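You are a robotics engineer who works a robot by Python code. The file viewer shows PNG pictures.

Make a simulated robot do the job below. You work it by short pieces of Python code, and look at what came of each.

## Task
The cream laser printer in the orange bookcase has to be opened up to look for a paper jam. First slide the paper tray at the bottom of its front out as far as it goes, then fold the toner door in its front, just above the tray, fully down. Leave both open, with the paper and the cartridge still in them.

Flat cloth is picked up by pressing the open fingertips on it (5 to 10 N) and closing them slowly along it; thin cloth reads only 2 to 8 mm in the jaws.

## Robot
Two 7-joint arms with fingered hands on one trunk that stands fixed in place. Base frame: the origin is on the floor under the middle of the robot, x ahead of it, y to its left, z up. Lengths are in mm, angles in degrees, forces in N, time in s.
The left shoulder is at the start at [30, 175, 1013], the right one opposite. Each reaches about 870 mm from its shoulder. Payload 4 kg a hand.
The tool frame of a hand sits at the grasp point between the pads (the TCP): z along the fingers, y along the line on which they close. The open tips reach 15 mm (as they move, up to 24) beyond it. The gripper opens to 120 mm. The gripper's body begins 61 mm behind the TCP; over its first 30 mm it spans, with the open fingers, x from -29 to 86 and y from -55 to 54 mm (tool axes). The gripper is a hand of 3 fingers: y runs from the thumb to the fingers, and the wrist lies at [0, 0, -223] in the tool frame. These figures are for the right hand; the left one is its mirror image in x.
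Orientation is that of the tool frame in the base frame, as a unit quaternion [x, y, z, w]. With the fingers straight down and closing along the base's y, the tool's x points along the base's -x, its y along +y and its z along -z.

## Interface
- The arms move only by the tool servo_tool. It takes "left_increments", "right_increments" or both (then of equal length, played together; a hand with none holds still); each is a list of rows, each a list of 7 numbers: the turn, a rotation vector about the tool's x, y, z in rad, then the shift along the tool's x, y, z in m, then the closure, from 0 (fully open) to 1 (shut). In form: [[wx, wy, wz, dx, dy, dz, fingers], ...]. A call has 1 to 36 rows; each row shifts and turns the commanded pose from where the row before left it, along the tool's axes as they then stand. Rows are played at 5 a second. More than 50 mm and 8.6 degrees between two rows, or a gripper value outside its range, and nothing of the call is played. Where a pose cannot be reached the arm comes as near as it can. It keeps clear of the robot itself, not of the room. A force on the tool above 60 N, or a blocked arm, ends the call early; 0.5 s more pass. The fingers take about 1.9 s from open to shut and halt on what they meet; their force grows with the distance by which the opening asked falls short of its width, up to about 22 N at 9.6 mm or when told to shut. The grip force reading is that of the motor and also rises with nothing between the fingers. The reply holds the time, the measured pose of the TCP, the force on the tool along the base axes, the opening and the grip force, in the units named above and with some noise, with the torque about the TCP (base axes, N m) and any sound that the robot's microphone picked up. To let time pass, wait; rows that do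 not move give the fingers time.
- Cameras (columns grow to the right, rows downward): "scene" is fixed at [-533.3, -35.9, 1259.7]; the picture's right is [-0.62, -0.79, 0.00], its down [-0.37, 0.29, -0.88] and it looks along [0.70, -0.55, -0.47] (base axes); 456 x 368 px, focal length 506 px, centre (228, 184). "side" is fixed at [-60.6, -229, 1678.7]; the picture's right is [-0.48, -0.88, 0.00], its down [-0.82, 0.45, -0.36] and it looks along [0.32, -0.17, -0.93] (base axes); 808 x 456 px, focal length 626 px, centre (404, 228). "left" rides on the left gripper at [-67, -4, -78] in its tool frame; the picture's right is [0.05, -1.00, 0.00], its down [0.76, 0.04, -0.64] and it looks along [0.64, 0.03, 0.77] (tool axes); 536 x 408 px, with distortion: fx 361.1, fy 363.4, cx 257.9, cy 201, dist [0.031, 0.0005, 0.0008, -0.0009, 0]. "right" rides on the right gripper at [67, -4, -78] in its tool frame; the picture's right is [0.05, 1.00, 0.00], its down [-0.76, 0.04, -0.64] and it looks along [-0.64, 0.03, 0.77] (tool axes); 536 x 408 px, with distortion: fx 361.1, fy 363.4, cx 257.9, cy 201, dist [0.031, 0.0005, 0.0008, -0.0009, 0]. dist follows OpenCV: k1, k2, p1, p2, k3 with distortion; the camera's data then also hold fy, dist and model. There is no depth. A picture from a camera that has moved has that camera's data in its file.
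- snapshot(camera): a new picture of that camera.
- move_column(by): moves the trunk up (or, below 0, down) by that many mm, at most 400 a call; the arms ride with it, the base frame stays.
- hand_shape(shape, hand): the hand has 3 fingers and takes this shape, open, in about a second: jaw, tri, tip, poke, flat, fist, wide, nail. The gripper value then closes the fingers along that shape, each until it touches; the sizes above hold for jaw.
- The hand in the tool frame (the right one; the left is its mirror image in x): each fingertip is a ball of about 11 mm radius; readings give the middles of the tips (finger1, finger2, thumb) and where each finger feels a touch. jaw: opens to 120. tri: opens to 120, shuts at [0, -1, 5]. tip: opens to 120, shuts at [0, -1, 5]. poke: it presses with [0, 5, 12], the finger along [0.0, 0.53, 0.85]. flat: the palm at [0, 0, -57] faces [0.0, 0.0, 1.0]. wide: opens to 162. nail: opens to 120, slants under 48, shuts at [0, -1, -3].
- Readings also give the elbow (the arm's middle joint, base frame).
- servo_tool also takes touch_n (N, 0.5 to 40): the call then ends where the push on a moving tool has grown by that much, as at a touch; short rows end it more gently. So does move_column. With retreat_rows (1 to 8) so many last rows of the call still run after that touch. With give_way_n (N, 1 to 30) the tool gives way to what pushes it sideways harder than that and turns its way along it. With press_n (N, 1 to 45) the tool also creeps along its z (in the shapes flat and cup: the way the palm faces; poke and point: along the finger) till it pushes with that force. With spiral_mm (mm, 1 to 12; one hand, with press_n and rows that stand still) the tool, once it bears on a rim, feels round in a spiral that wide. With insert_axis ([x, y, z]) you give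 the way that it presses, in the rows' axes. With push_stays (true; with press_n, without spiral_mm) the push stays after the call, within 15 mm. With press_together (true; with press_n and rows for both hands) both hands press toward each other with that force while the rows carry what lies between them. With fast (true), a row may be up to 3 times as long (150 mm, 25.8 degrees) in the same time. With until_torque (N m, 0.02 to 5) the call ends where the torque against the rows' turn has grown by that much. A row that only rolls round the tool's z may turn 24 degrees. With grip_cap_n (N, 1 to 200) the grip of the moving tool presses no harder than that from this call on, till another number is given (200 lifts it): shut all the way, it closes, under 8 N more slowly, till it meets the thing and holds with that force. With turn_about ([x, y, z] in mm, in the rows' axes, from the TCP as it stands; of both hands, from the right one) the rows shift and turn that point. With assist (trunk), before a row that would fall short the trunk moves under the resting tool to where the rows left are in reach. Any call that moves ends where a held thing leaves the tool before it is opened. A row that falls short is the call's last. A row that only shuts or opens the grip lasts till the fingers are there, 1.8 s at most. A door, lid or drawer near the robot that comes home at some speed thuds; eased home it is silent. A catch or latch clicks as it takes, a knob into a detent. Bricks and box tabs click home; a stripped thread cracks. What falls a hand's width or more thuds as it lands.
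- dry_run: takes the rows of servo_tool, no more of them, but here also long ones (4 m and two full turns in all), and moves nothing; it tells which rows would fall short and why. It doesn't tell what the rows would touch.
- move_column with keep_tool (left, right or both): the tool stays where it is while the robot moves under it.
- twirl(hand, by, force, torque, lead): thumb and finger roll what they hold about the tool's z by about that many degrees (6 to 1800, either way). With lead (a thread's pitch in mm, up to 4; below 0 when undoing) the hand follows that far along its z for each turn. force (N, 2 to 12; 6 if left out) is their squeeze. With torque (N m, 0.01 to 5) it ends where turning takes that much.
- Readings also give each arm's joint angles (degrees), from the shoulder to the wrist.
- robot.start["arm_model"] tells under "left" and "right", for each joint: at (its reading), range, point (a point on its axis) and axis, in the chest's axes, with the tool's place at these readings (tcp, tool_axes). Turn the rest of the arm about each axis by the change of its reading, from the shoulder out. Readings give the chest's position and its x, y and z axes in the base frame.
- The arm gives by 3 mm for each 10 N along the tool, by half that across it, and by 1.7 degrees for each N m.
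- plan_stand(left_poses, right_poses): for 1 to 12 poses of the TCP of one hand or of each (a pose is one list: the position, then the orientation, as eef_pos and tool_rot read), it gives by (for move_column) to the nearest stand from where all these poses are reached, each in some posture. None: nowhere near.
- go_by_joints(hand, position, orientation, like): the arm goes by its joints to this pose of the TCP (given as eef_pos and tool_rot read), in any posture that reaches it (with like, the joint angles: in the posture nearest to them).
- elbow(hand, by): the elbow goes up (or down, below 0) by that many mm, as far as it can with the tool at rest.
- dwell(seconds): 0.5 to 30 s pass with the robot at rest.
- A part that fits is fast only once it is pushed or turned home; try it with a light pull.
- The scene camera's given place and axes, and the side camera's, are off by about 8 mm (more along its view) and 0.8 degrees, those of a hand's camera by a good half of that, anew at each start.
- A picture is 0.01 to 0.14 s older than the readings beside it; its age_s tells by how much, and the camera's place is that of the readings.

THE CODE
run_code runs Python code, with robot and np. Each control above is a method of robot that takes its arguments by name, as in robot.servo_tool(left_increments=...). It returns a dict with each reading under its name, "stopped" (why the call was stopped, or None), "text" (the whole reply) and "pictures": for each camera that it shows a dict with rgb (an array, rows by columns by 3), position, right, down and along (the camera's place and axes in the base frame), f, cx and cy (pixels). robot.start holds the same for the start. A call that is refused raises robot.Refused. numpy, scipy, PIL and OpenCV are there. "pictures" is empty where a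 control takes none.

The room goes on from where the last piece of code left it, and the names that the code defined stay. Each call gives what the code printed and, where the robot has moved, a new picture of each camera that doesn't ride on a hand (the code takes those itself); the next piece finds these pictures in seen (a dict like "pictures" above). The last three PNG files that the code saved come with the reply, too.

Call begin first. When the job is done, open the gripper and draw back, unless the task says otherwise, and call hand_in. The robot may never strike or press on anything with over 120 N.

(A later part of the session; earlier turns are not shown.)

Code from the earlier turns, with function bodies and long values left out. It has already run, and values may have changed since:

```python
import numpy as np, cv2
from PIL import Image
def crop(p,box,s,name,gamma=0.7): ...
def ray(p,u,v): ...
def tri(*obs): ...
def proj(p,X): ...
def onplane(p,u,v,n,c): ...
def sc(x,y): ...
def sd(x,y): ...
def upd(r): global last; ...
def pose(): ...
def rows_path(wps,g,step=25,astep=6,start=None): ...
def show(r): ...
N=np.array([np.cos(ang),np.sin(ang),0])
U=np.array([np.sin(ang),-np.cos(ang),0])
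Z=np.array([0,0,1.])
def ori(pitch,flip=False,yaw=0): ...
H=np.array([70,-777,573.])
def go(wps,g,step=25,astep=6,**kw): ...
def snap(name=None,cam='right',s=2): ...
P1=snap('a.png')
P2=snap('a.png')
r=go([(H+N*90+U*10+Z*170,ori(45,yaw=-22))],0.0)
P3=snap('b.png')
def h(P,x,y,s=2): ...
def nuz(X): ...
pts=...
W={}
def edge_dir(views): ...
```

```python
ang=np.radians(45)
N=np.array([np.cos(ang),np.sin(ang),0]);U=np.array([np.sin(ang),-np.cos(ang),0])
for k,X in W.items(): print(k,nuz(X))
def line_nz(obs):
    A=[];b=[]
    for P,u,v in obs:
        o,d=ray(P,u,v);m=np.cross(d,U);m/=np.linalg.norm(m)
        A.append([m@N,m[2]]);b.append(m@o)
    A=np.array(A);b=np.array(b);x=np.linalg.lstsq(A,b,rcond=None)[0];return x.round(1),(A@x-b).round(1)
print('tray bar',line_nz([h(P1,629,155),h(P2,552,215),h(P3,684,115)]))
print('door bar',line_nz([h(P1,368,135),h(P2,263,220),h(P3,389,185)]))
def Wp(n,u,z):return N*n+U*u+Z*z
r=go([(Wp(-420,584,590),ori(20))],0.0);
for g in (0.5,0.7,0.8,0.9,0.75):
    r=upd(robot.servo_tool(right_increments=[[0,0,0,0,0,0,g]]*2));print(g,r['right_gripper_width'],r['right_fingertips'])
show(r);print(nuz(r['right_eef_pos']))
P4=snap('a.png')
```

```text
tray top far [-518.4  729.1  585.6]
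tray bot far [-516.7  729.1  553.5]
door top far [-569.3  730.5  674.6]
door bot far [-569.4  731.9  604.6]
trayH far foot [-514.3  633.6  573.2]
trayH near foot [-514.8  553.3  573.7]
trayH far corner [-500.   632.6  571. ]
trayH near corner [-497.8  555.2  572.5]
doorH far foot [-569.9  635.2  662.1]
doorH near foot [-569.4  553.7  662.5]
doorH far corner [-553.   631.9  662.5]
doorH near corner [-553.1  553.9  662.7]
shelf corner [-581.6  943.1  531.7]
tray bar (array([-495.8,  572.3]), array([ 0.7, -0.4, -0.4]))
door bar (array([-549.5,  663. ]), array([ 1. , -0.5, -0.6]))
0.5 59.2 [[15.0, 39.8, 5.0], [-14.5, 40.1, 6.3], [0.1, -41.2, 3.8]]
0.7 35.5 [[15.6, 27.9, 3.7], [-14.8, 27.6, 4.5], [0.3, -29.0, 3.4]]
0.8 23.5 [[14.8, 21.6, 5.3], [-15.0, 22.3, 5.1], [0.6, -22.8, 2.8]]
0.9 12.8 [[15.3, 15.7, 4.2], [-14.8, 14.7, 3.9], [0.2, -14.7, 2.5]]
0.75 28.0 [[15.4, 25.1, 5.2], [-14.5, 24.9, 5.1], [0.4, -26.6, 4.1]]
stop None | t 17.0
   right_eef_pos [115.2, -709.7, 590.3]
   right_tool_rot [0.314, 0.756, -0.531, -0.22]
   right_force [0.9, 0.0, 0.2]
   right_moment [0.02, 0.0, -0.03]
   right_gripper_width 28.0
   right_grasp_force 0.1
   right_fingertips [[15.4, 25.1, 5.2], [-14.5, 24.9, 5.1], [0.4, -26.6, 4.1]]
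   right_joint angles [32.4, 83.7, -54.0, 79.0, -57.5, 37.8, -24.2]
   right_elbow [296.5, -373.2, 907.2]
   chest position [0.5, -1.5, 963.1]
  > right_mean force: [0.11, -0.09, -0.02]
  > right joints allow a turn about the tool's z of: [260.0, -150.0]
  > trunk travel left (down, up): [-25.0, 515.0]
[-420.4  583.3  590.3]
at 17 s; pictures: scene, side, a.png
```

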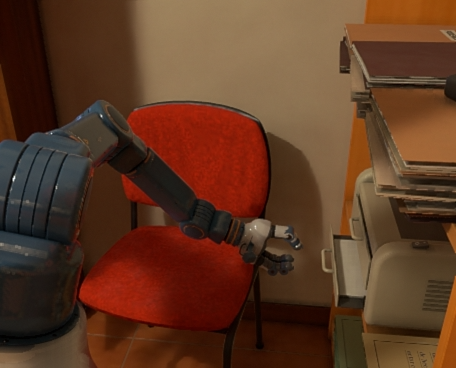

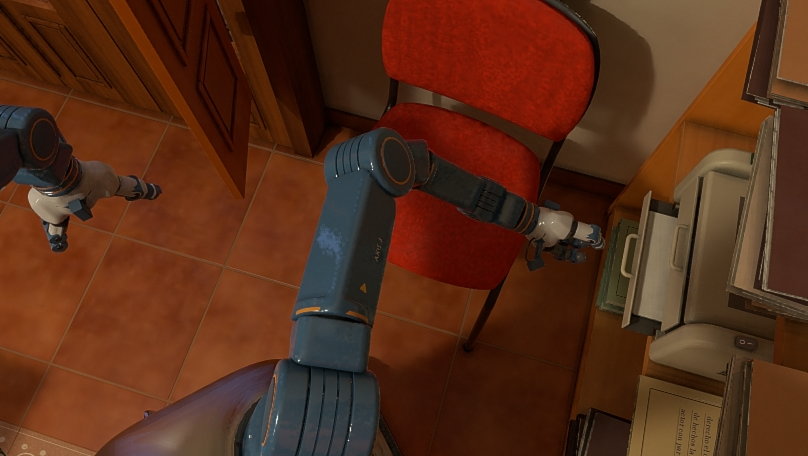

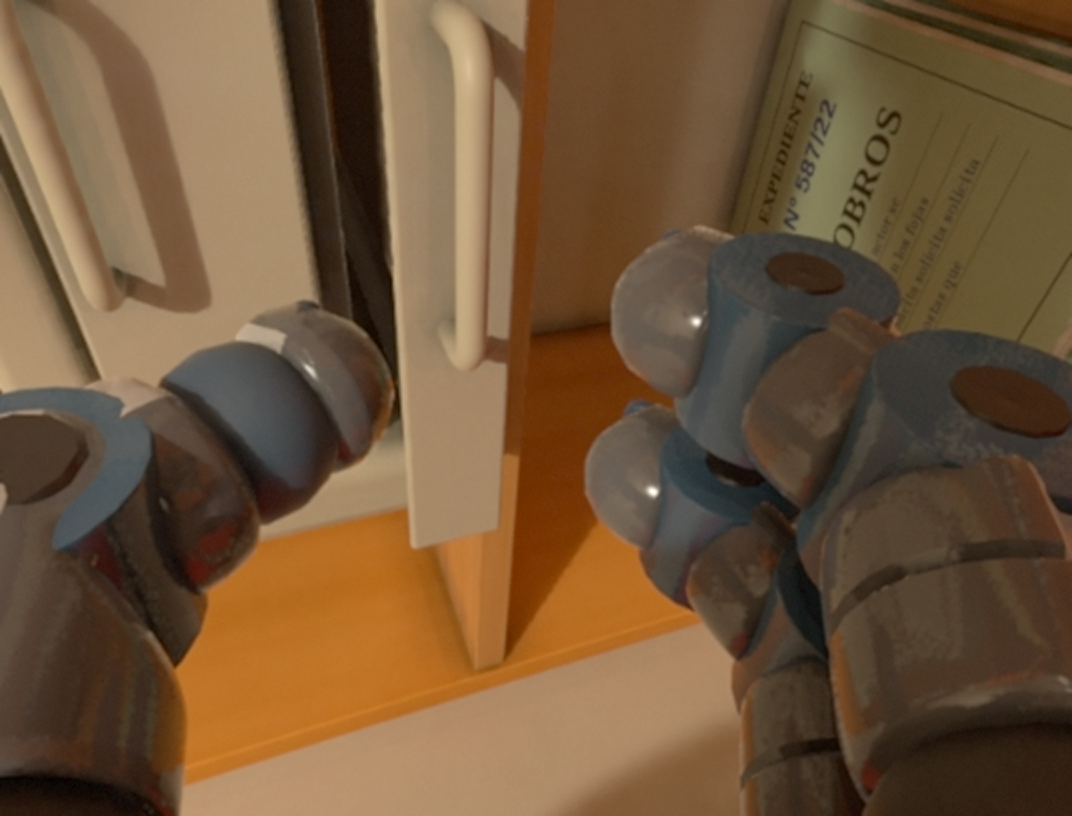

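```python
r=upd(robot.move_column(by=-15))
Rg=ori(8)
print(robot.dry_run(right_increments=rows_path([(Wp(-460,593,576),Rg),(Wp(-500,593,571),Rg),(Wp(-300,593,571),Rg)],0.78))['text'])
r=go([(Wp(-455,593,575),Rg)],0.78,step=12,astep=4);show(r);print(nuz(r['right_eef_pos']))
P5=snap('a.png')
im=cv2.resize(P5['rgb'],None,fx=2,fy=2,interpolation=cv2.INTER_CUBIC).copy()
for u in (555,575,593,610,632):
    q=proj(P5,Wp(-495.8,u,572.3))*2+.5;cv2.circle(im,tuple(int(a) for a in q),4,(255,0,0),-1)
p,R=pose()
for t in r['right_fingertips']:
    q=proj(P5,p+R.apply(t))*2+.5;cv2.circle(im,tuple(int(a) for a in q),4,(0,255,0),-1)
Image.fromarray(im).save('a.png')
```

```text
every row is in reach
right fingertips at the last pose, as now bent (base frame): [[196.0, -621.0, 545.0], [217.0, -643.0, 544.0], [202.0, -637.0, 596.0]]
stop None | t 19.1
   right_eef_pos [97.3, -741.0, 575.2]
   right_tool_rot [0.289, 0.697, -0.605, -0.252]
   right_force [-0.1, 0.7, 0.3]
   right_moment [0.0, -0.01, 0.03]
   right_gripper_width 25.8
   right_grasp_force 0.1
   right_fingertips [[14.7, 23.7, 5.2], [-14.9, 23.5, 4.8], [-0.7, -25.7, 3.6]]
   right_joint angles [39.1, 92.0, -56.9, 64.6, -55.8, 49.3, -25.9]
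   right_elbow [270.5, -382.0, 837.5]
   chest position [0.1, -0.4, 948.2]
  > right joints allow a turn about the tool's z of: [230.0, -150.0]
  > trunk travel left (down, up): [-10.0, 530.0]
[-455.2  592.8  575.2]
at 19 s; pictures: scene, side, a.png
```

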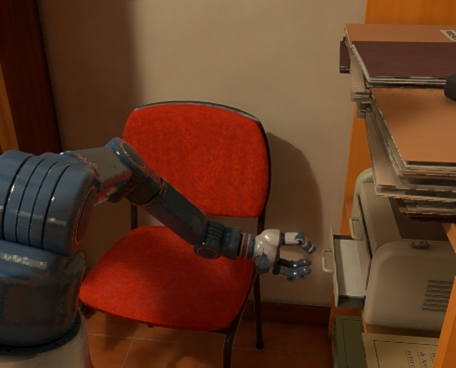

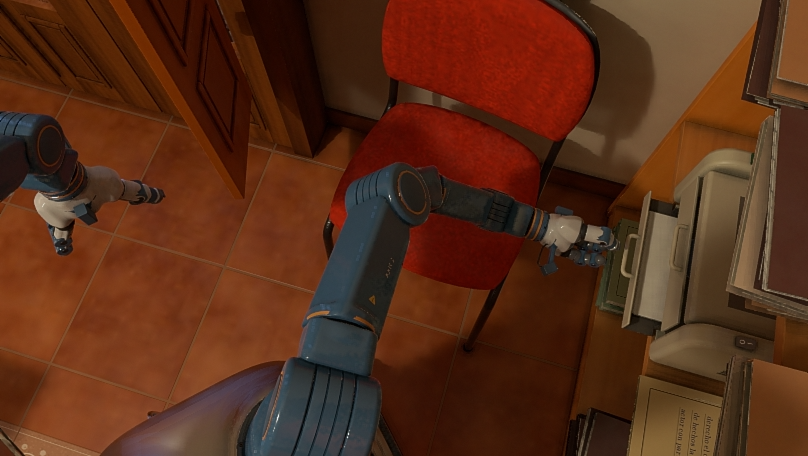

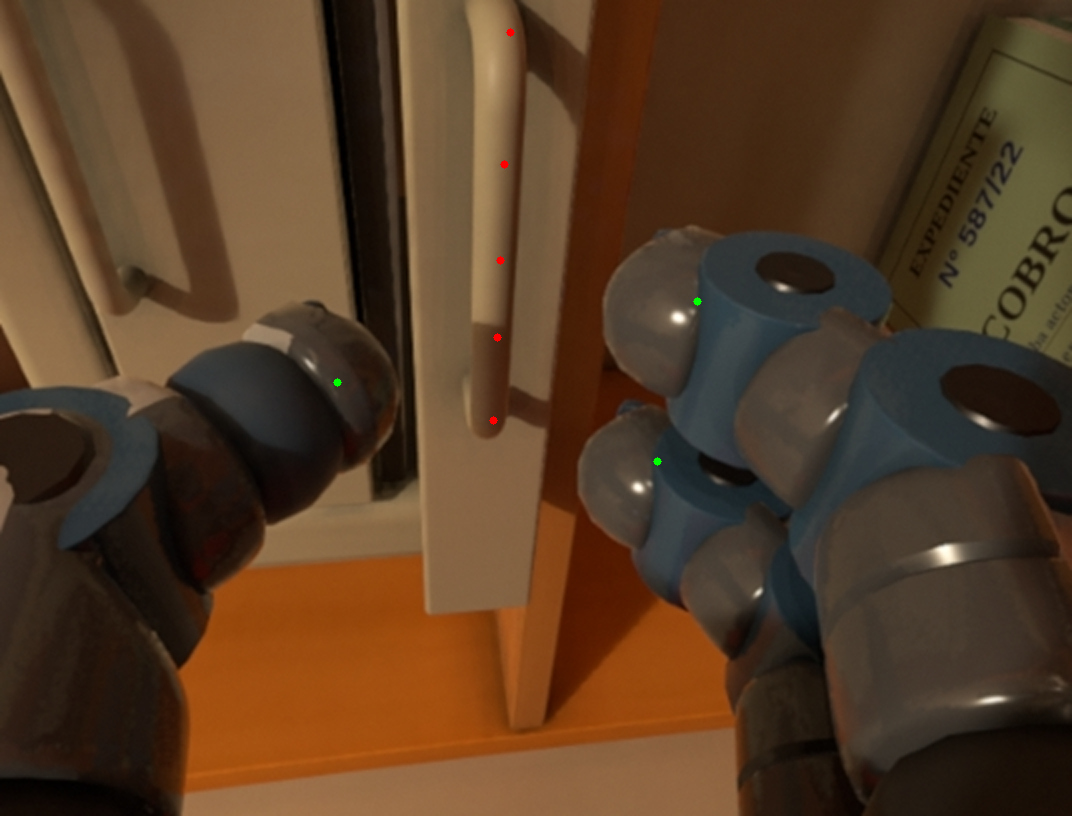

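```python
r=go([(Wp(-480,593,572),Rg),(Wp(-497,593,571.5),Rg)],0.78,step=5,touch_n=3);show(r);print(nuz(r['right_eef_pos']))
P6=snap('a.png')
crop(robot.snapshot(camera='scene')['pictures']['scene'],(260,190,400,320),6,'b.png')
```

```text
stop None | t 22.1
   right_eef_pos [68.5, -768.5, 569.9]
   right_tool_rot [0.29, 0.698, -0.605, -0.252]
   right_force [0.1, 0.2, 0.2]
   right_moment [0.0, -0.02, 0.02]
   right_gripper_width 25.8
   right_grasp_force 0.0
   right_fingertips [[14.7, 23.7, 5.2], [-14.9, 23.5, 4.8], [-0.7, -25.7, 3.6]]
   right_joint angles [45.0, 92.8, -57.9, 59.1, -56.7, 47.7, -27.4]
   right_elbow [242.3, -402.0, 830.4]
   chest position [0.1, -0.5, 948.2]
  > right joints allow a turn about the tool's z of: [230.0, -150.0]
  > trunk travel left (down, up): [-10.0, 530.0]
[-495.   591.8  569.9]
at 22 s; pictures: scene, side, a.png, b.png
```

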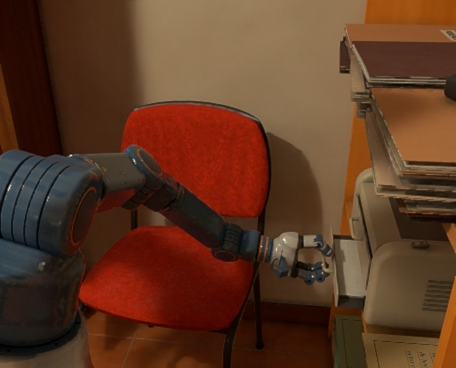

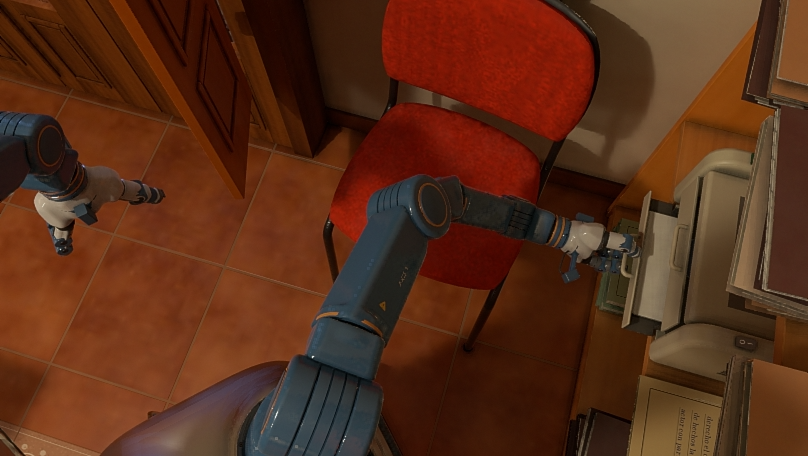

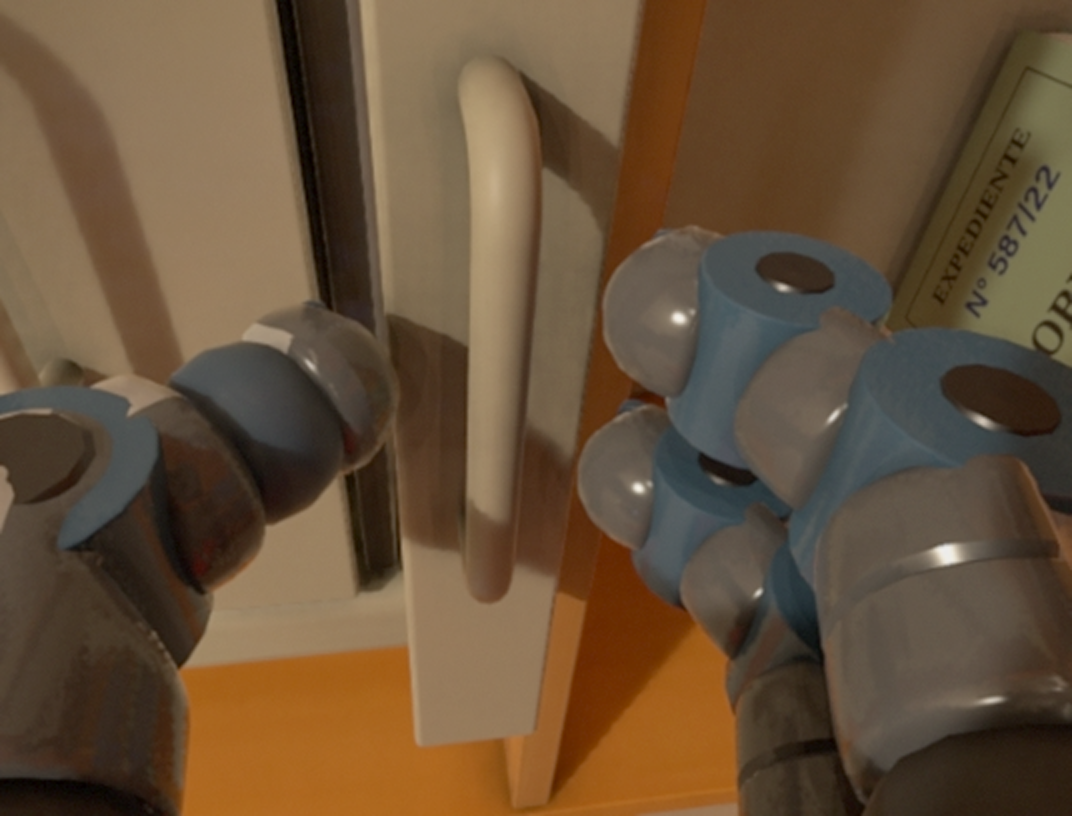

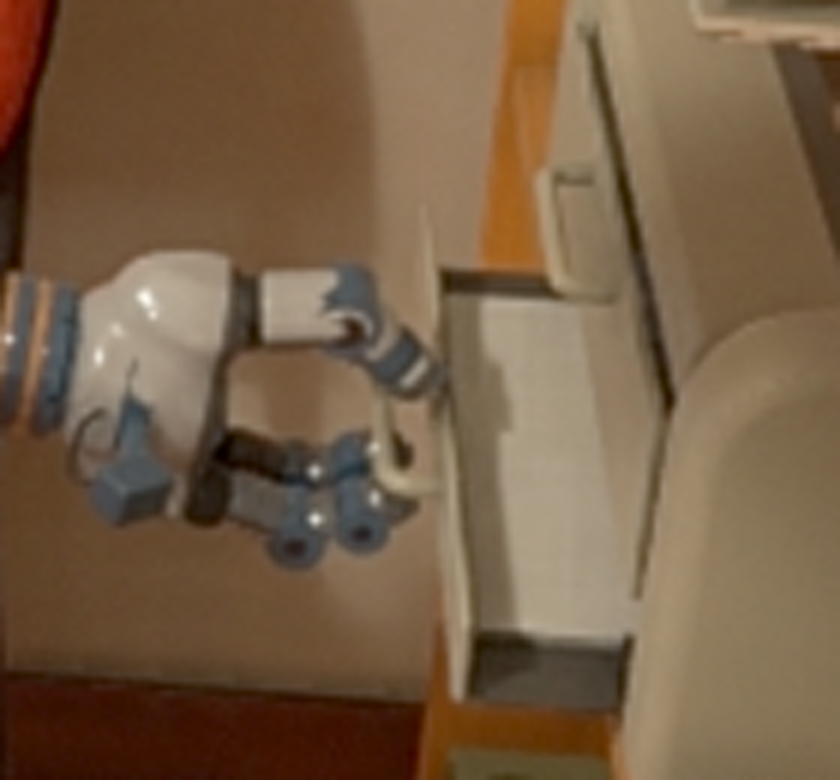

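```python
r=go([(Wp(-498,592,570),Rg)],0.78,step=1.5,touch_n=2);show(r);print(nuz(r['right_eef_pos']))
r=upd(robot.servo_tool(right_increments=[[0,0,0,0,0,0,g] for g in (0.85,0.9,0.95,1,1,1)]));show(r);print(nuz(r['right_eef_pos']))
P7=snap('a.png')
crop(robot.snapshot(camera='scene')['pictures']['scene'],(260,190,400,320),6,'b.png')
```

```text
stop None | t 23.0
   right_eef_pos [66.5, -772.7, 571.4]
   right_tool_rot [0.286, 0.696, -0.609, -0.251]
   right_force [-0.4, -0.6, -0.8]
   right_moment [-0.01, -0.04, 0.05]
   right_gripper_width 25.8
   right_grasp_force 0.1
   right_fingertips [[14.7, 23.7, 5.2], [-14.9, 23.5, 4.8], [-0.7, -25.7, 3.6]]
   right_joint angles [45.3, 93.1, -58.5, 58.9, -57.1, 47.5, -26.9]
   right_elbow [242.3, -404.6, 824.1]
   chest position [0.1, -0.5, 948.2]
  > right joints allow a turn about the tool's z of: [230.0, -150.0]
  > trunk travel left (down, up): [-10.0, 530.0]
[-499.4  593.4  571.4]
stop None | t 26.3
   right_eef_pos [66.2, -773.0, 571.9]
   right_tool_rot [0.285, 0.692, -0.613, -0.252]
   right_force [-0.1, 0.4, 2.0]
   right_moment [-0.25, 0.22, 0.04]
   right_gripper_width 12.0
   right_grasp_force 22.5
   right_fingertips [[15.6, 12.7, 3.1], [-14.6, 13.4, 2.3], [-0.2, -17.1, 2.0]]
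   right_joint angles [45.5, 93.5, -58.6, 58.3, -57.0, 48.2, -26.8]
   right_elbow [238.1, -404.9, 825.1]
   chest position [0.1, -0.2, 948.2]
  > right_mean force: [-0.16, -0.04, 0.86]
  > right_touch: [[14.9, 6.6, -1.2], [-15.5, 5.1, -0.7], [-0.6, -14.4, 15.8]]
  > right joints allow a turn about the tool's z of: [230.0, -150.0]
  > trunk travel left (down, up): [-10.0, 530.0]
[-499.8  593.4  571.9]
at 26 s; pictures: scene, side, a.png, b.png
```

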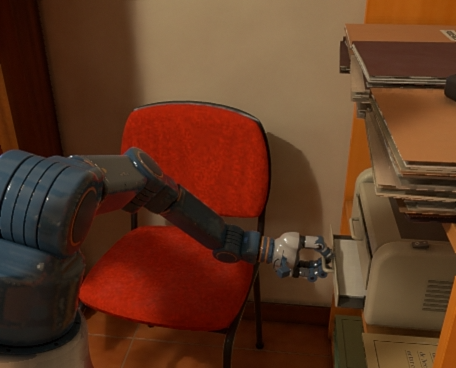

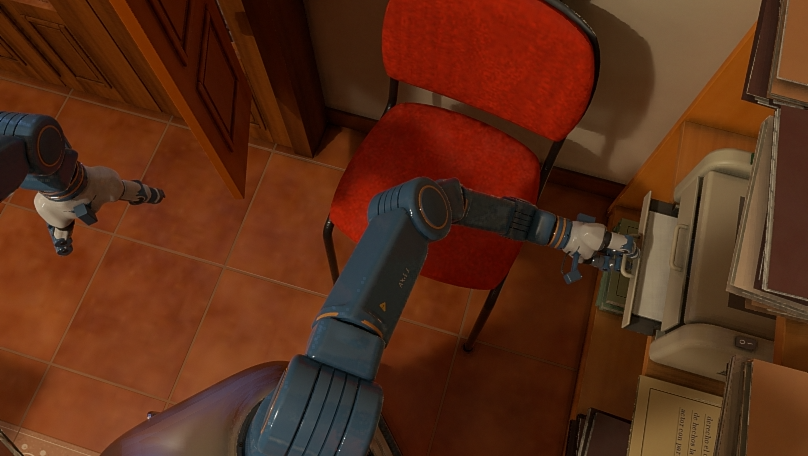

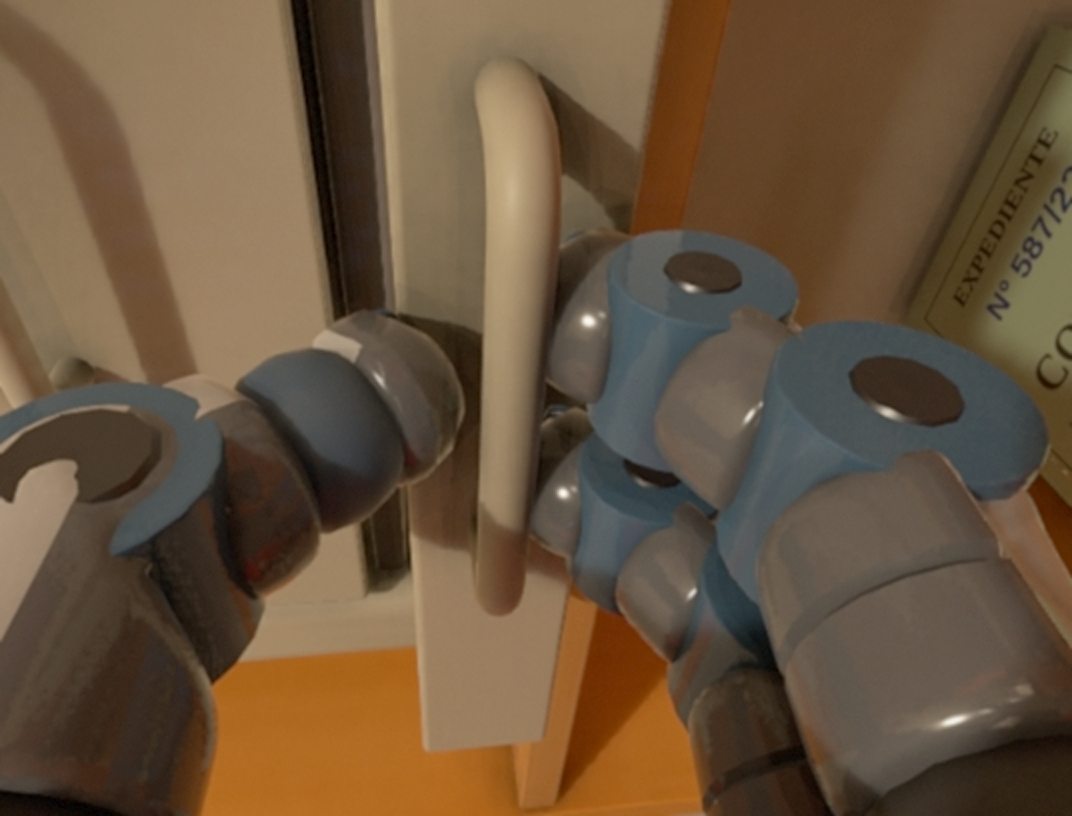

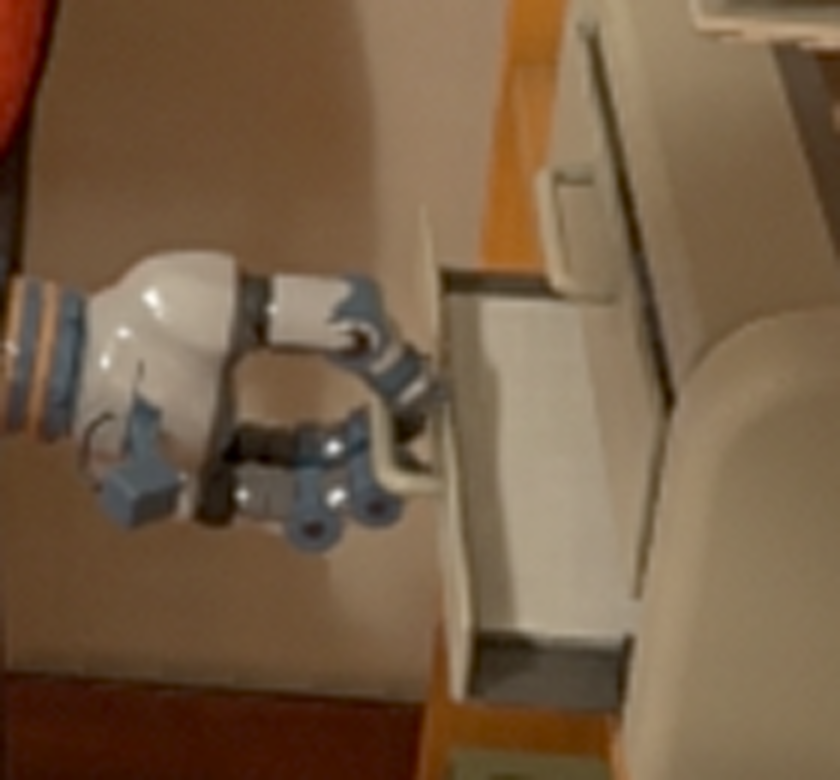

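```python
def rel(d,g,step=3,hold=0,**kw):
    p,R=pose();d=np.array(d,float);n=int(max(1,np.ceil(np.linalg.norm(d)/step)))
    v=R.inv().apply(d/n)/1000
    rows=[[0,0,0,*map(float,v),float(g)]]*n+[[0,0,0,0,0,0,float(g)]]*hold
    return upd(robot.servo_tool(right_increments=rows,**kw))
def brief(r):
    extra=[l for l in r['text'].split('\n') if 'ound' in l or 'click' in l or 'thud' in l or 'hear' in l]
    print('stop',r['stopped'],'pos',nuz(r['right_eef_pos']),'F',nuz(r['right_force']),'Fm',nuz(r['right_mean force']) if r.get('right_mean force') else None,'M',nuz(np.array(r['right_moment'])*10)/10,'w',r['right_gripper_width'],r['right_grasp_force'],'touch',r.get('right_touch'),extra)
for i in range(3):
    r=rel(N*5,1,step=2.5,hold=2,touch_n=10);brief(r)
    if r['stopped']:break
snap('a.png')
crop(robot.snapshot(camera='scene')['pictures']['scene'],(260,190,400,320),6,'b.png')
```

```text
stop None pos [-494.9  592.6  572.4] F [-2.3  0.8  1.6] Fm [-1.2  0.8  2.4] M [-0.01 -0.34 -0.02] w 11.9 21.9 touch [[15.3, 6.0, -1.4], [-15.7, 6.5, -1.3], [-0.9, -15.0, 16.1]] []
stop None pos [-490.5  592.3  571.5] F [-0.9  1.2  1. ] Fm [-1.7  1.1  1.3] M [-0.04 -0.32  0.  ] w 11.9 21.7 touch [[14.8, 6.7, -0.4], [-14.2, 5.4, 0.0], [-0.6, -14.9, 16.2]] []
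stop None pos [-484.7  593.8  572.1] F [-2.1  2.7  1.6] Fm [-1.5  2.4  1.1] M [ 0.01 -0.31  0.06] w 11.9 22.2 touch [[15.3, 6.1, -1.5], [-14.2, 6.1, -1.1], [-1.3, -14.8, 16.4]] []
at 29 s; pictures: scene, side, a.png, b.png
```

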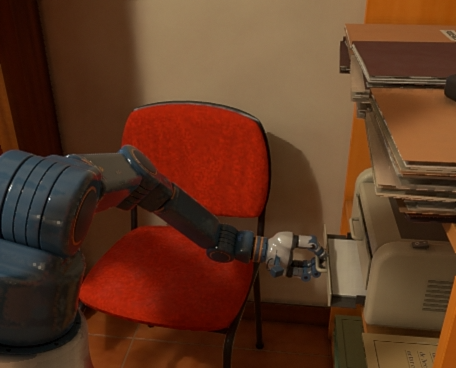

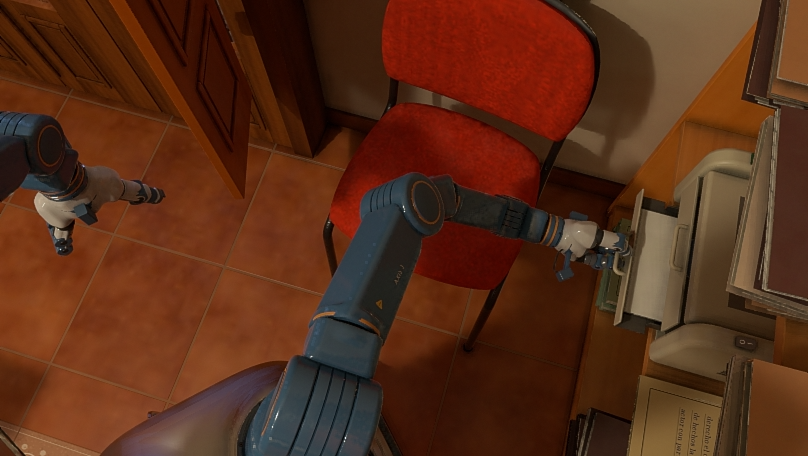

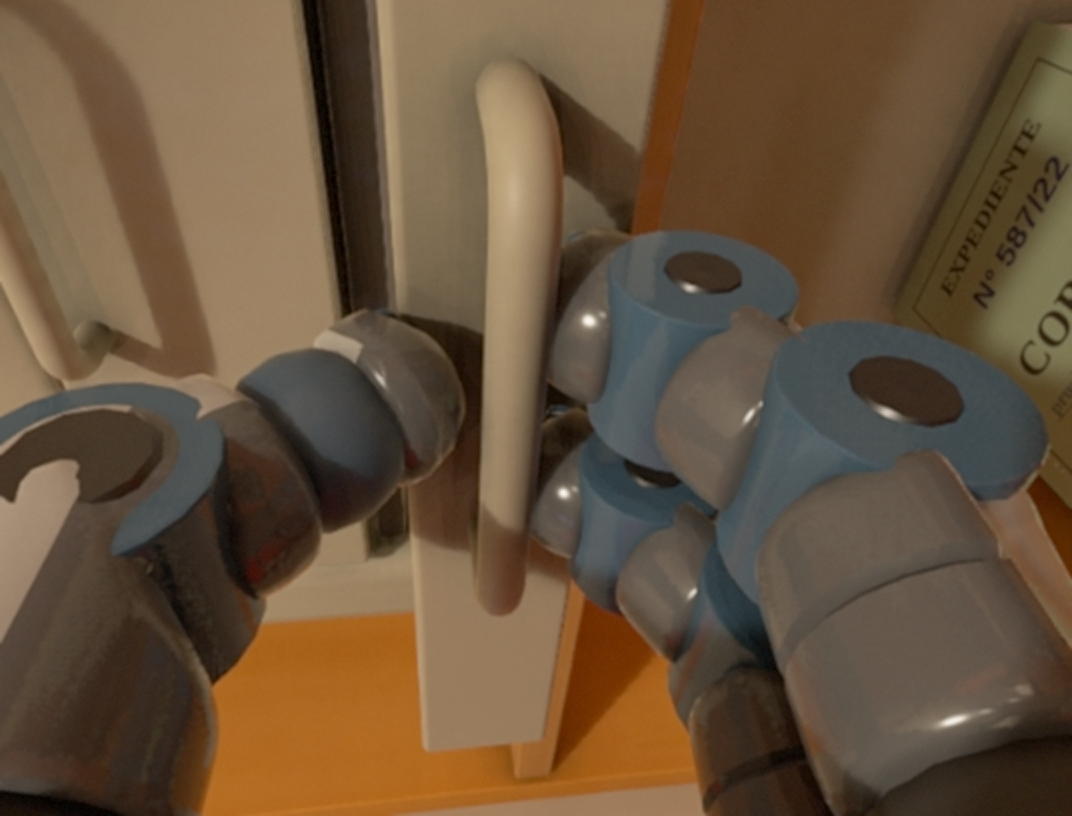

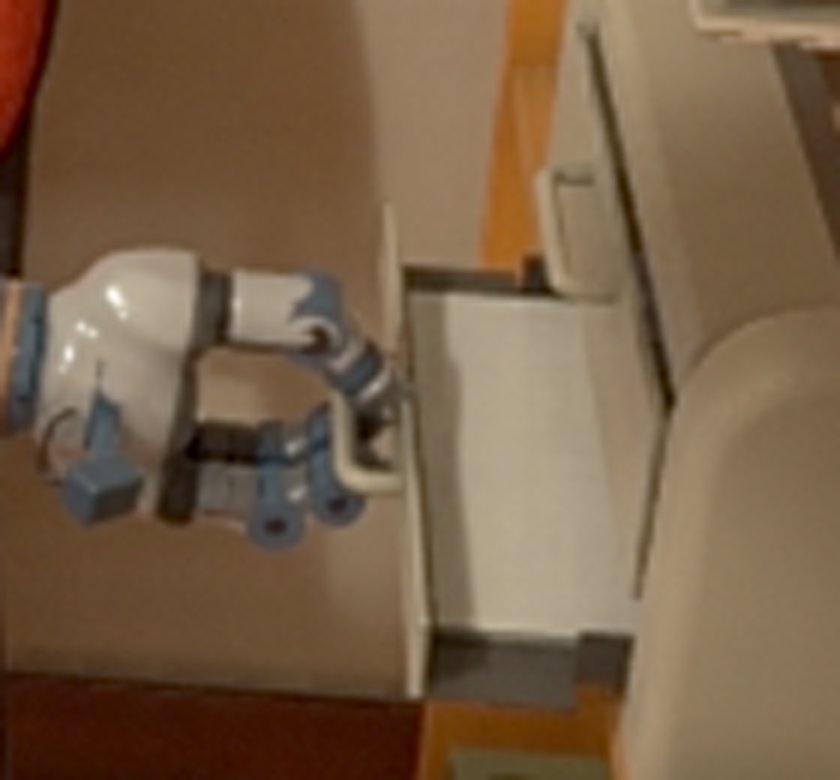

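```python
for i in range(7):
    fm=nuz(r['right_mean force']) if r.get('right_mean force') else np.zeros(3)
    corr=U*np.clip(fm[1]*0.12,-1,1)+Z*np.clip(fm[2]*0.1,-1,1)
    r=rel(N*12+corr,1,step=3,hold=2,touch_n=5);brief(r)
    if r['stopped'] or nuz(r['right_force'])[0]<-6:break
snap('a.png')
crop(robot.snapshot(camera='scene')['pictures']['scene'],(240,190,400,320),6,'b.png')
```

```text
stop None pos [-473.8  593.5  571.7] F [-1.6 -2.1  0.9] Fm [-2.7 -1.4  1.2] M [-0.01 -0.32  0.02] w 11.9 22.4 touch [[14.4, 6.9, -1.2], [-15.6, 6.5, -0.9], [-1.0, -16.0, 16.1]] []
stop None pos [-461.3  593.4  571.4] F [-2.  -2.4  0. ] Fm [-1.7 -2.4  1.1] M [-0.01 -0.31 -0.04] w 11.9 21.5 touch [[14.6, 6.3, -1.0], [-14.7, 6.3, -1.5], [-0.2, -14.6, 16.1]] []
stop None pos [-448.2  593.4  572.1] F [-1.8  1.2 -0.4] Fm [-1.8  1.4  0.6] M [-0.02 -0.35  0.03] w 11.8 22.4 touch [[15.3, 5.8, -1.4], [-14.8, 5.4, -0.9], [-1.0, -15.4, 15.4]] []
stop None pos [-436.4  593.8  572.5] F [-1.3  2.3  0.9] Fm [-1.3  1.1  1.4] M [ 0.01 -0.34  0.01] w 11.8 22.2 touch [[14.8, 5.6, -1.3], [-14.2, 5.8, -1.0], [-1.1, -14.8, 16.2]] []
stop None pos [-424.2  593.5  572.2] F [-2.8  2.3  1. ] Fm [-1.6  1.9  0.9] M [ 0.03 -0.31  0.03] w 11.8 22.2 touch [[15.0, 6.4, -1.1], [-15.6, 6.2, -1.6], [-1.0, -14.9, 15.9]] []
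stop None pos [-413.1  594.1  571.4] F [-1.8 -2.2  0.5] Fm [-2.  -1.7  1. ] M [-0.05 -0.3   0.01] w 11.8 22.1 touch [[14.6, 6.4, -0.4], [-15.2, 5.6, -0.5], [0.2, -14.3, 16.4]] []
stop None pos [-399.7  594.3  572.3] F [-2.1 -1.5 -1.2] Fm [-1.7 -1.8 -1.4] M [-0.01 -0.29 -0.03] w 11.7 21.7 touch [[15.3, 5.6, -1.3], [-14.6, 6.2, -1.3], [-0.5, -15.3, 16.0]] []
at 41 s; pictures: scene, side, a.png, b.png
```

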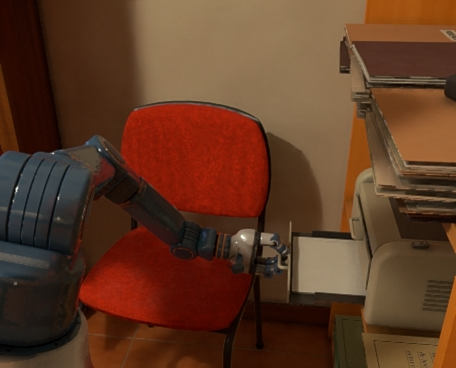

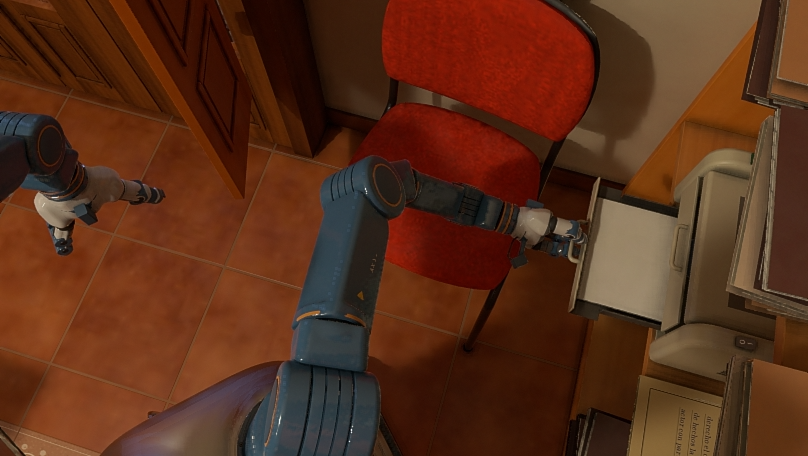

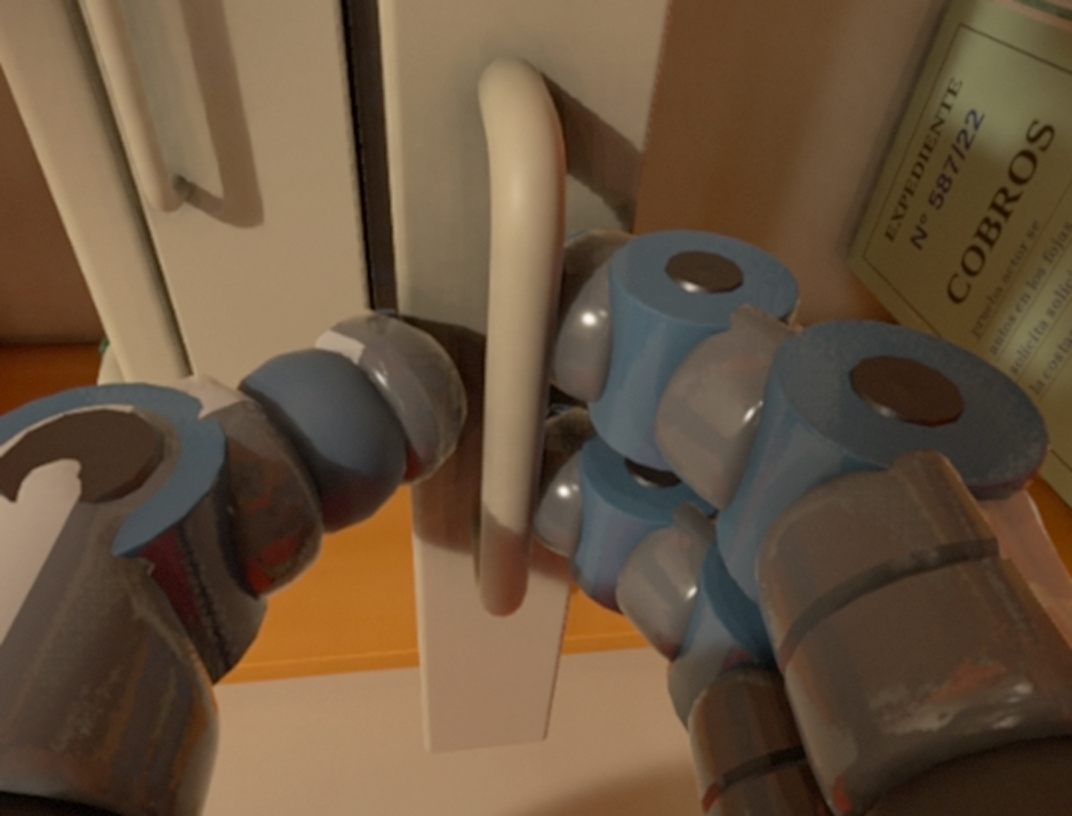

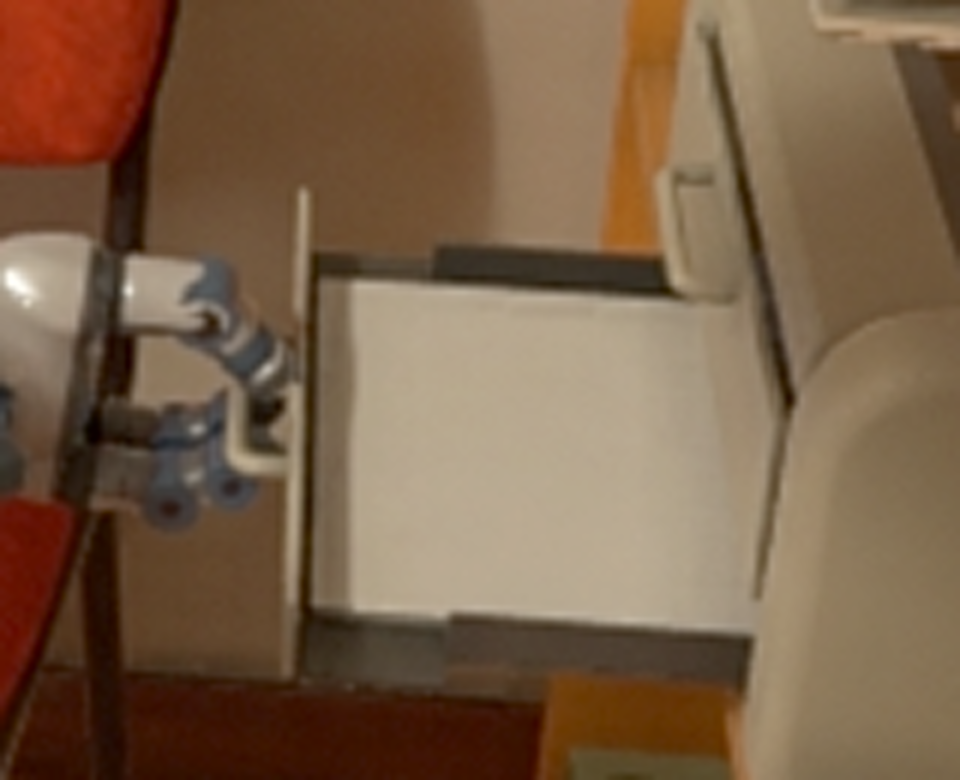

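```python
for i in range(6):
    fm=nuz(r['right_mean force']) if r.get('right_mean force') else np.zeros(3)
    corr=U*np.clip(fm[1]*0.1,-1,1)+Z*np.clip(fm[2]*0.1,-1,1)
    r=rel(N*8+corr,1,step=2,hold=2,touch_n=5);brief(r)
    if r['stopped'] or nuz(r['right_force'])[0]<-6:break
print(r['text'])
snap('a.png')
crop(robot.snapshot(camera='scene')['pictures']['scene'],(220,190,400,320),6,'b.png')
```

```text
stop None pos [-393.4  593.6  573. ] F [-2.  -2.3 -1. ] Fm [-1.6 -1.8 -1.2] M [-0.05 -0.35 -0.01] w 11.7 22.1 touch [[14.8, 6.0, -1.3], [-15.3, 5.8, -1.2], [-1.0, -14.8, 15.7]] []
stop None pos [-384.7  594.7  572.1] F [-0.7 -2.4 -0.2] Fm [-2.3 -1.9  0.6] M [-0.06 -0.29 -0.03] w 11.3 22.0 touch [[14.9, 6.1, -0.5], [-14.6, 6.0, -0.3], [-0.1, -15.3, 16.1]] []
stop None pos [-375.5  592.6  571.2] F [-1.3  0.6  0.4] Fm [-1.   0.6 -1.1] M [ 0.01 -0.33  0.01] w 11.3 22.0 touch [[14.7, 5.0, -0.7], [-14.9, 6.3, -0.4], [-0.3, -14.8, 15.6]] []
stop None pos [-367.8  594.   572.4] F [-2.  -1.1 -2.5] Fm [-1.6 -1.4 -2.6] M [-0.   -0.34 -0.05] w 11.3 22.0 touch [[14.7, 5.5, -0.8], [-14.7, 6.4, -1.9], [-1.2, -15.4, 16.5]] []
stop None pos [-360.8  593.8  571.8] F [-2.3 -2.4 -2.3] Fm [-2.1 -1.3 -2.8] M [-0.08 -0.35  0.01] w 11.3 22.0 touch [[14.9, 6.3, -1.3], [-14.6, 5.7, -1.2], [-1.2, -14.8, 15.6]] []
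stop None pos [-351.4  593.5  572.8] F [-2.7 -2.1  0. ] Fm [-1.9 -2.8  0.2] M [-0.02 -0.36 -0.06] w 11.3 21.8 touch [[15.1, 6.5, -0.8], [-15.4, 5.6, -1.1], [0.2, -15.4, 16.1]] []
time: 50.2
left_eef_pos: [447.0, -12.4, 828.6]
left_tool_rot: [0.0, 1.0, 0.0, 0.001]
left_force: [-0.9, -0.1, -0.5]
left_mean force: [-0.22, -0.34, 0.15]
left_moment: [0.01, 0.02, 0.03]
left_gripper_width: 119.8
left_grasp_force: 0.1
left_shape: jaw
left_fingertips: [[-15.2, 71.5, 5.6], [15.1, 71.1, 4.5], [0.4, -71.7, 2.9]]
left_joint angles: [-36.8, 39.4, -13.6, 99.6, -12.1, 51.3, 124.0]
left_elbow: [225.5, 128.8, 1215.7]
right_eef_pos: [171.2, -668.1, 572.8]
right_tool_rot: [0.285, 0.692, -0.613, -0.253]
right_force: [-3.4, -0.4, 0.0]
right_mean force: [-3.38, 0.63, 0.16]
right_moment: [-0.27, 0.24, -0.06]
right_gripper_width: 11.3
right_grasp_force: 21.8
right_shape: jaw
right_fingertips: [[15.6, 12.7, 3.1], [-14.6, 13.4, 2.3], [-0.2, -15.9, 1.9]]
right_touch: [[15.1, 6.5, -0.8], [-15.4, 5.6, -1.1], [0.2, -15.4, 16.1]]
right_joint angles: [28.0, 92.8, -52.6, 69.1, -52.1, 57.6, -24.7]
right_elbow: [309.8, -332.6, 847.7]
right joints allow a turn about the tool's z of: [230.0, -150.0]
trunk travel left (down, up): [-10.0, 530.0]
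chest position: [0.0, -0.4, 948.2]
chest axes: [[1.0, 0.0, -0.0002], [0.0, 1.0, 0.0], [0.0002, 0.0, 1.0]]
at 50 s; pictures: scene, side, a.png, b.png
```

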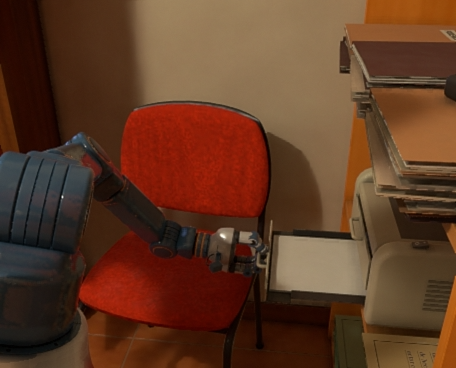

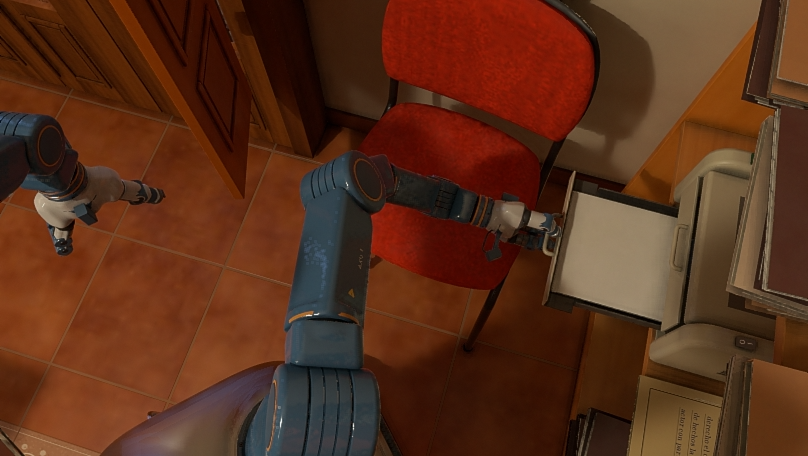

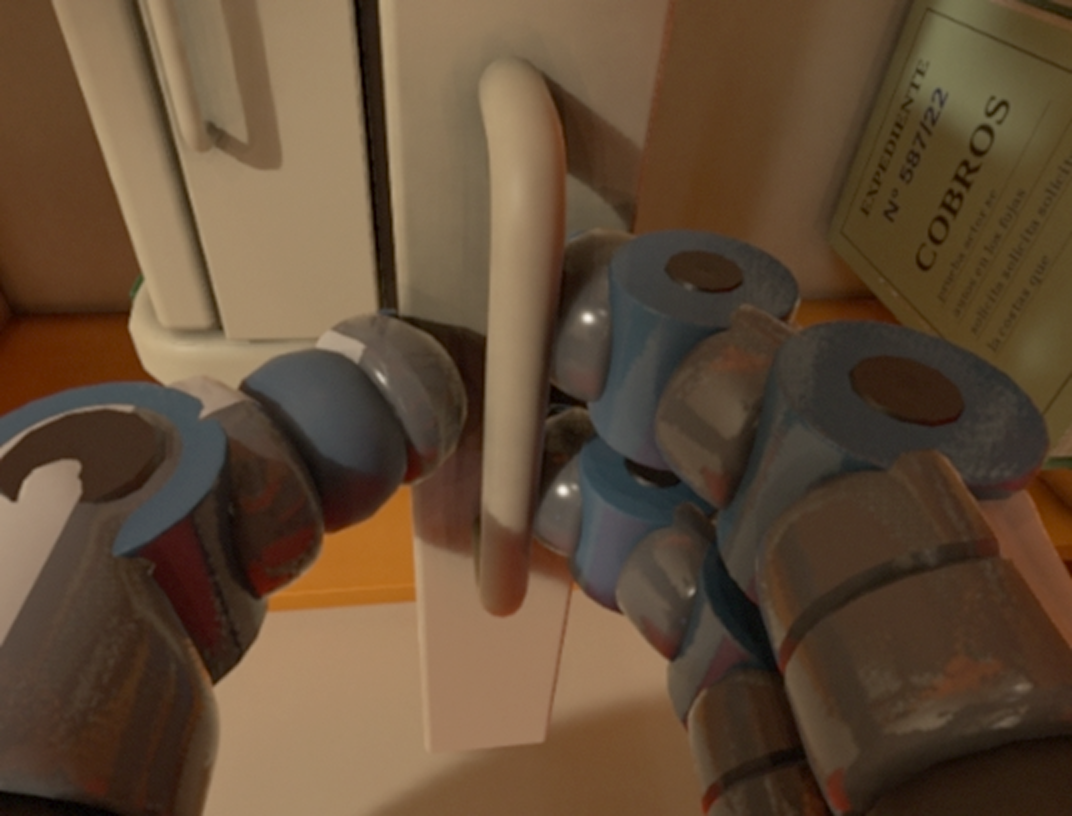

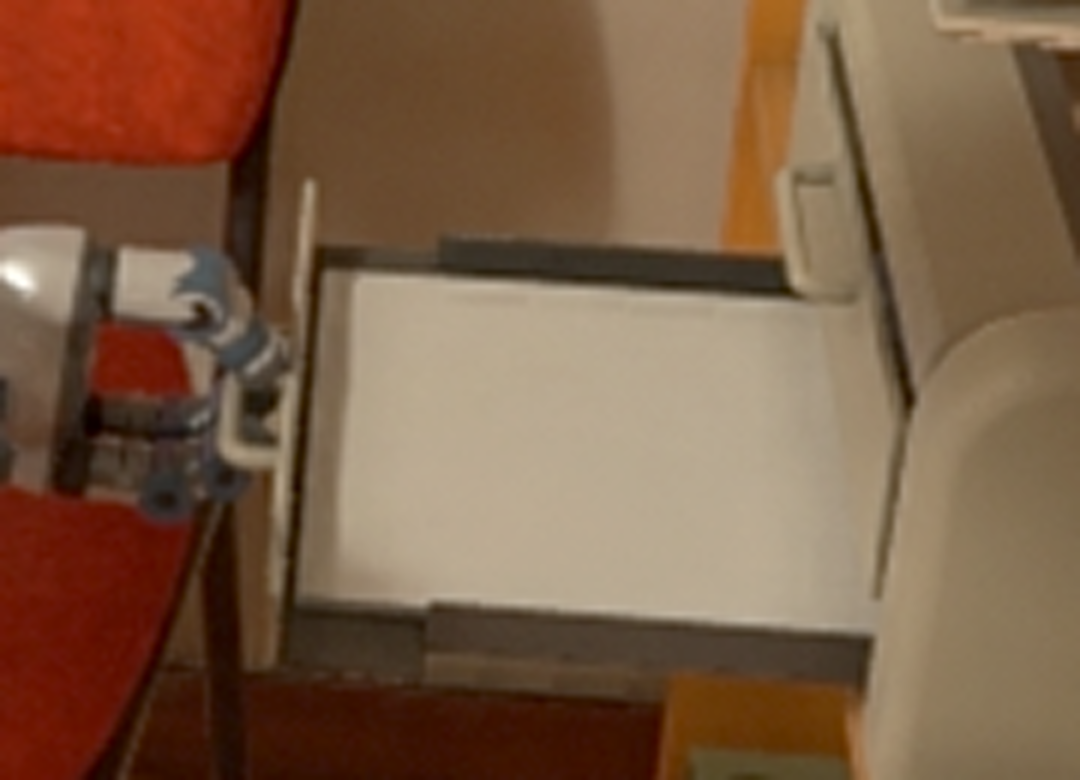

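```python
for i in range(6):
    fm=nuz(r['right_mean force']) if r.get('right_mean force') else np.zeros(3)
    corr=U*np.clip(fm[1]*0.1,-1,1)+Z*np.clip(fm[2]*0.1,-1,1)
    r=rel(N*6+corr,1,step=1.5,hold=2,touch_n=5);brief(r)
    if r['stopped'] or nuz(r['right_force'])[0]<-6:break
snap('a.png')
crop(robot.snapshot(camera='scene')['pictures']['scene'],(220,190,400,320),6,'b.png')
```

```text
stop None pos [-346.6  593.9  572.1] F [-2.5  0.9  0. ] Fm [-2.1  0.6  0.1] M [-0.03 -0.37 -0.03] w 11.3 21.8 touch [[15.1, 5.6, -1.0], [-14.7, 6.1, -0.8], [-1.7, -14.8, 16.3]] []
stop None pos [-339.1  594.   573.1] F [-2.2  2.2 -2.8] Fm [-2.1  1.3 -3.1] M [ 0.01 -0.4   0.01] w 11.2 21.4 touch [[14.7, 5.9, -0.5], [-14.7, 6.4, -0.6], [-1.2, -15.0, 16.1]] []
stop None pos [-333.3  593.5  572.2] F [-1.6  0.7 -2.6] Fm [-2.   1.3 -2.9] M [ 0.01 -0.36  0.  ] w 11.1 22.3 touch [[15.3, 6.3, -1.4], [-14.9, 6.6, -1.4], [-0.9, -14.7, 16.2]] []
stop None pos [-327.8  592.3  573.1] F [-2.2  0.9 -2. ] Fm [-2.3  1.2 -2.7] M [-0.04 -0.37  0.03] w 11.1 21.5 touch [[15.1, 5.6, -1.0], [-14.2, 6.1, -0.8], [-1.4, -14.6, 16.3]] []
stop None pos [-321.2  593.5  572.4] F [-1.7  0.6  1.7] Fm [-1.5  0.9 -0.3] M [ 0.01 -0.4   0.05] w 10.6 21.6 touch [[14.7, 6.3, -1.3], [-15.4, 6.0, -1.0], [-0.8, -15.0, 16.6]] []
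stop None pos [-315.7  593.   572.7] F [-1.7  0.6  1.2] Fm [-2.2  0.9  1.3] M [-0.02 -0.4   0.05] w 10.6 22.2 touch [[15.1, 6.0, -0.7], [-14.3, 5.9, -1.1], [-0.2, -14.8, 15.7]] []
at 60 s; pictures: scene, side, a.png, b.png
```

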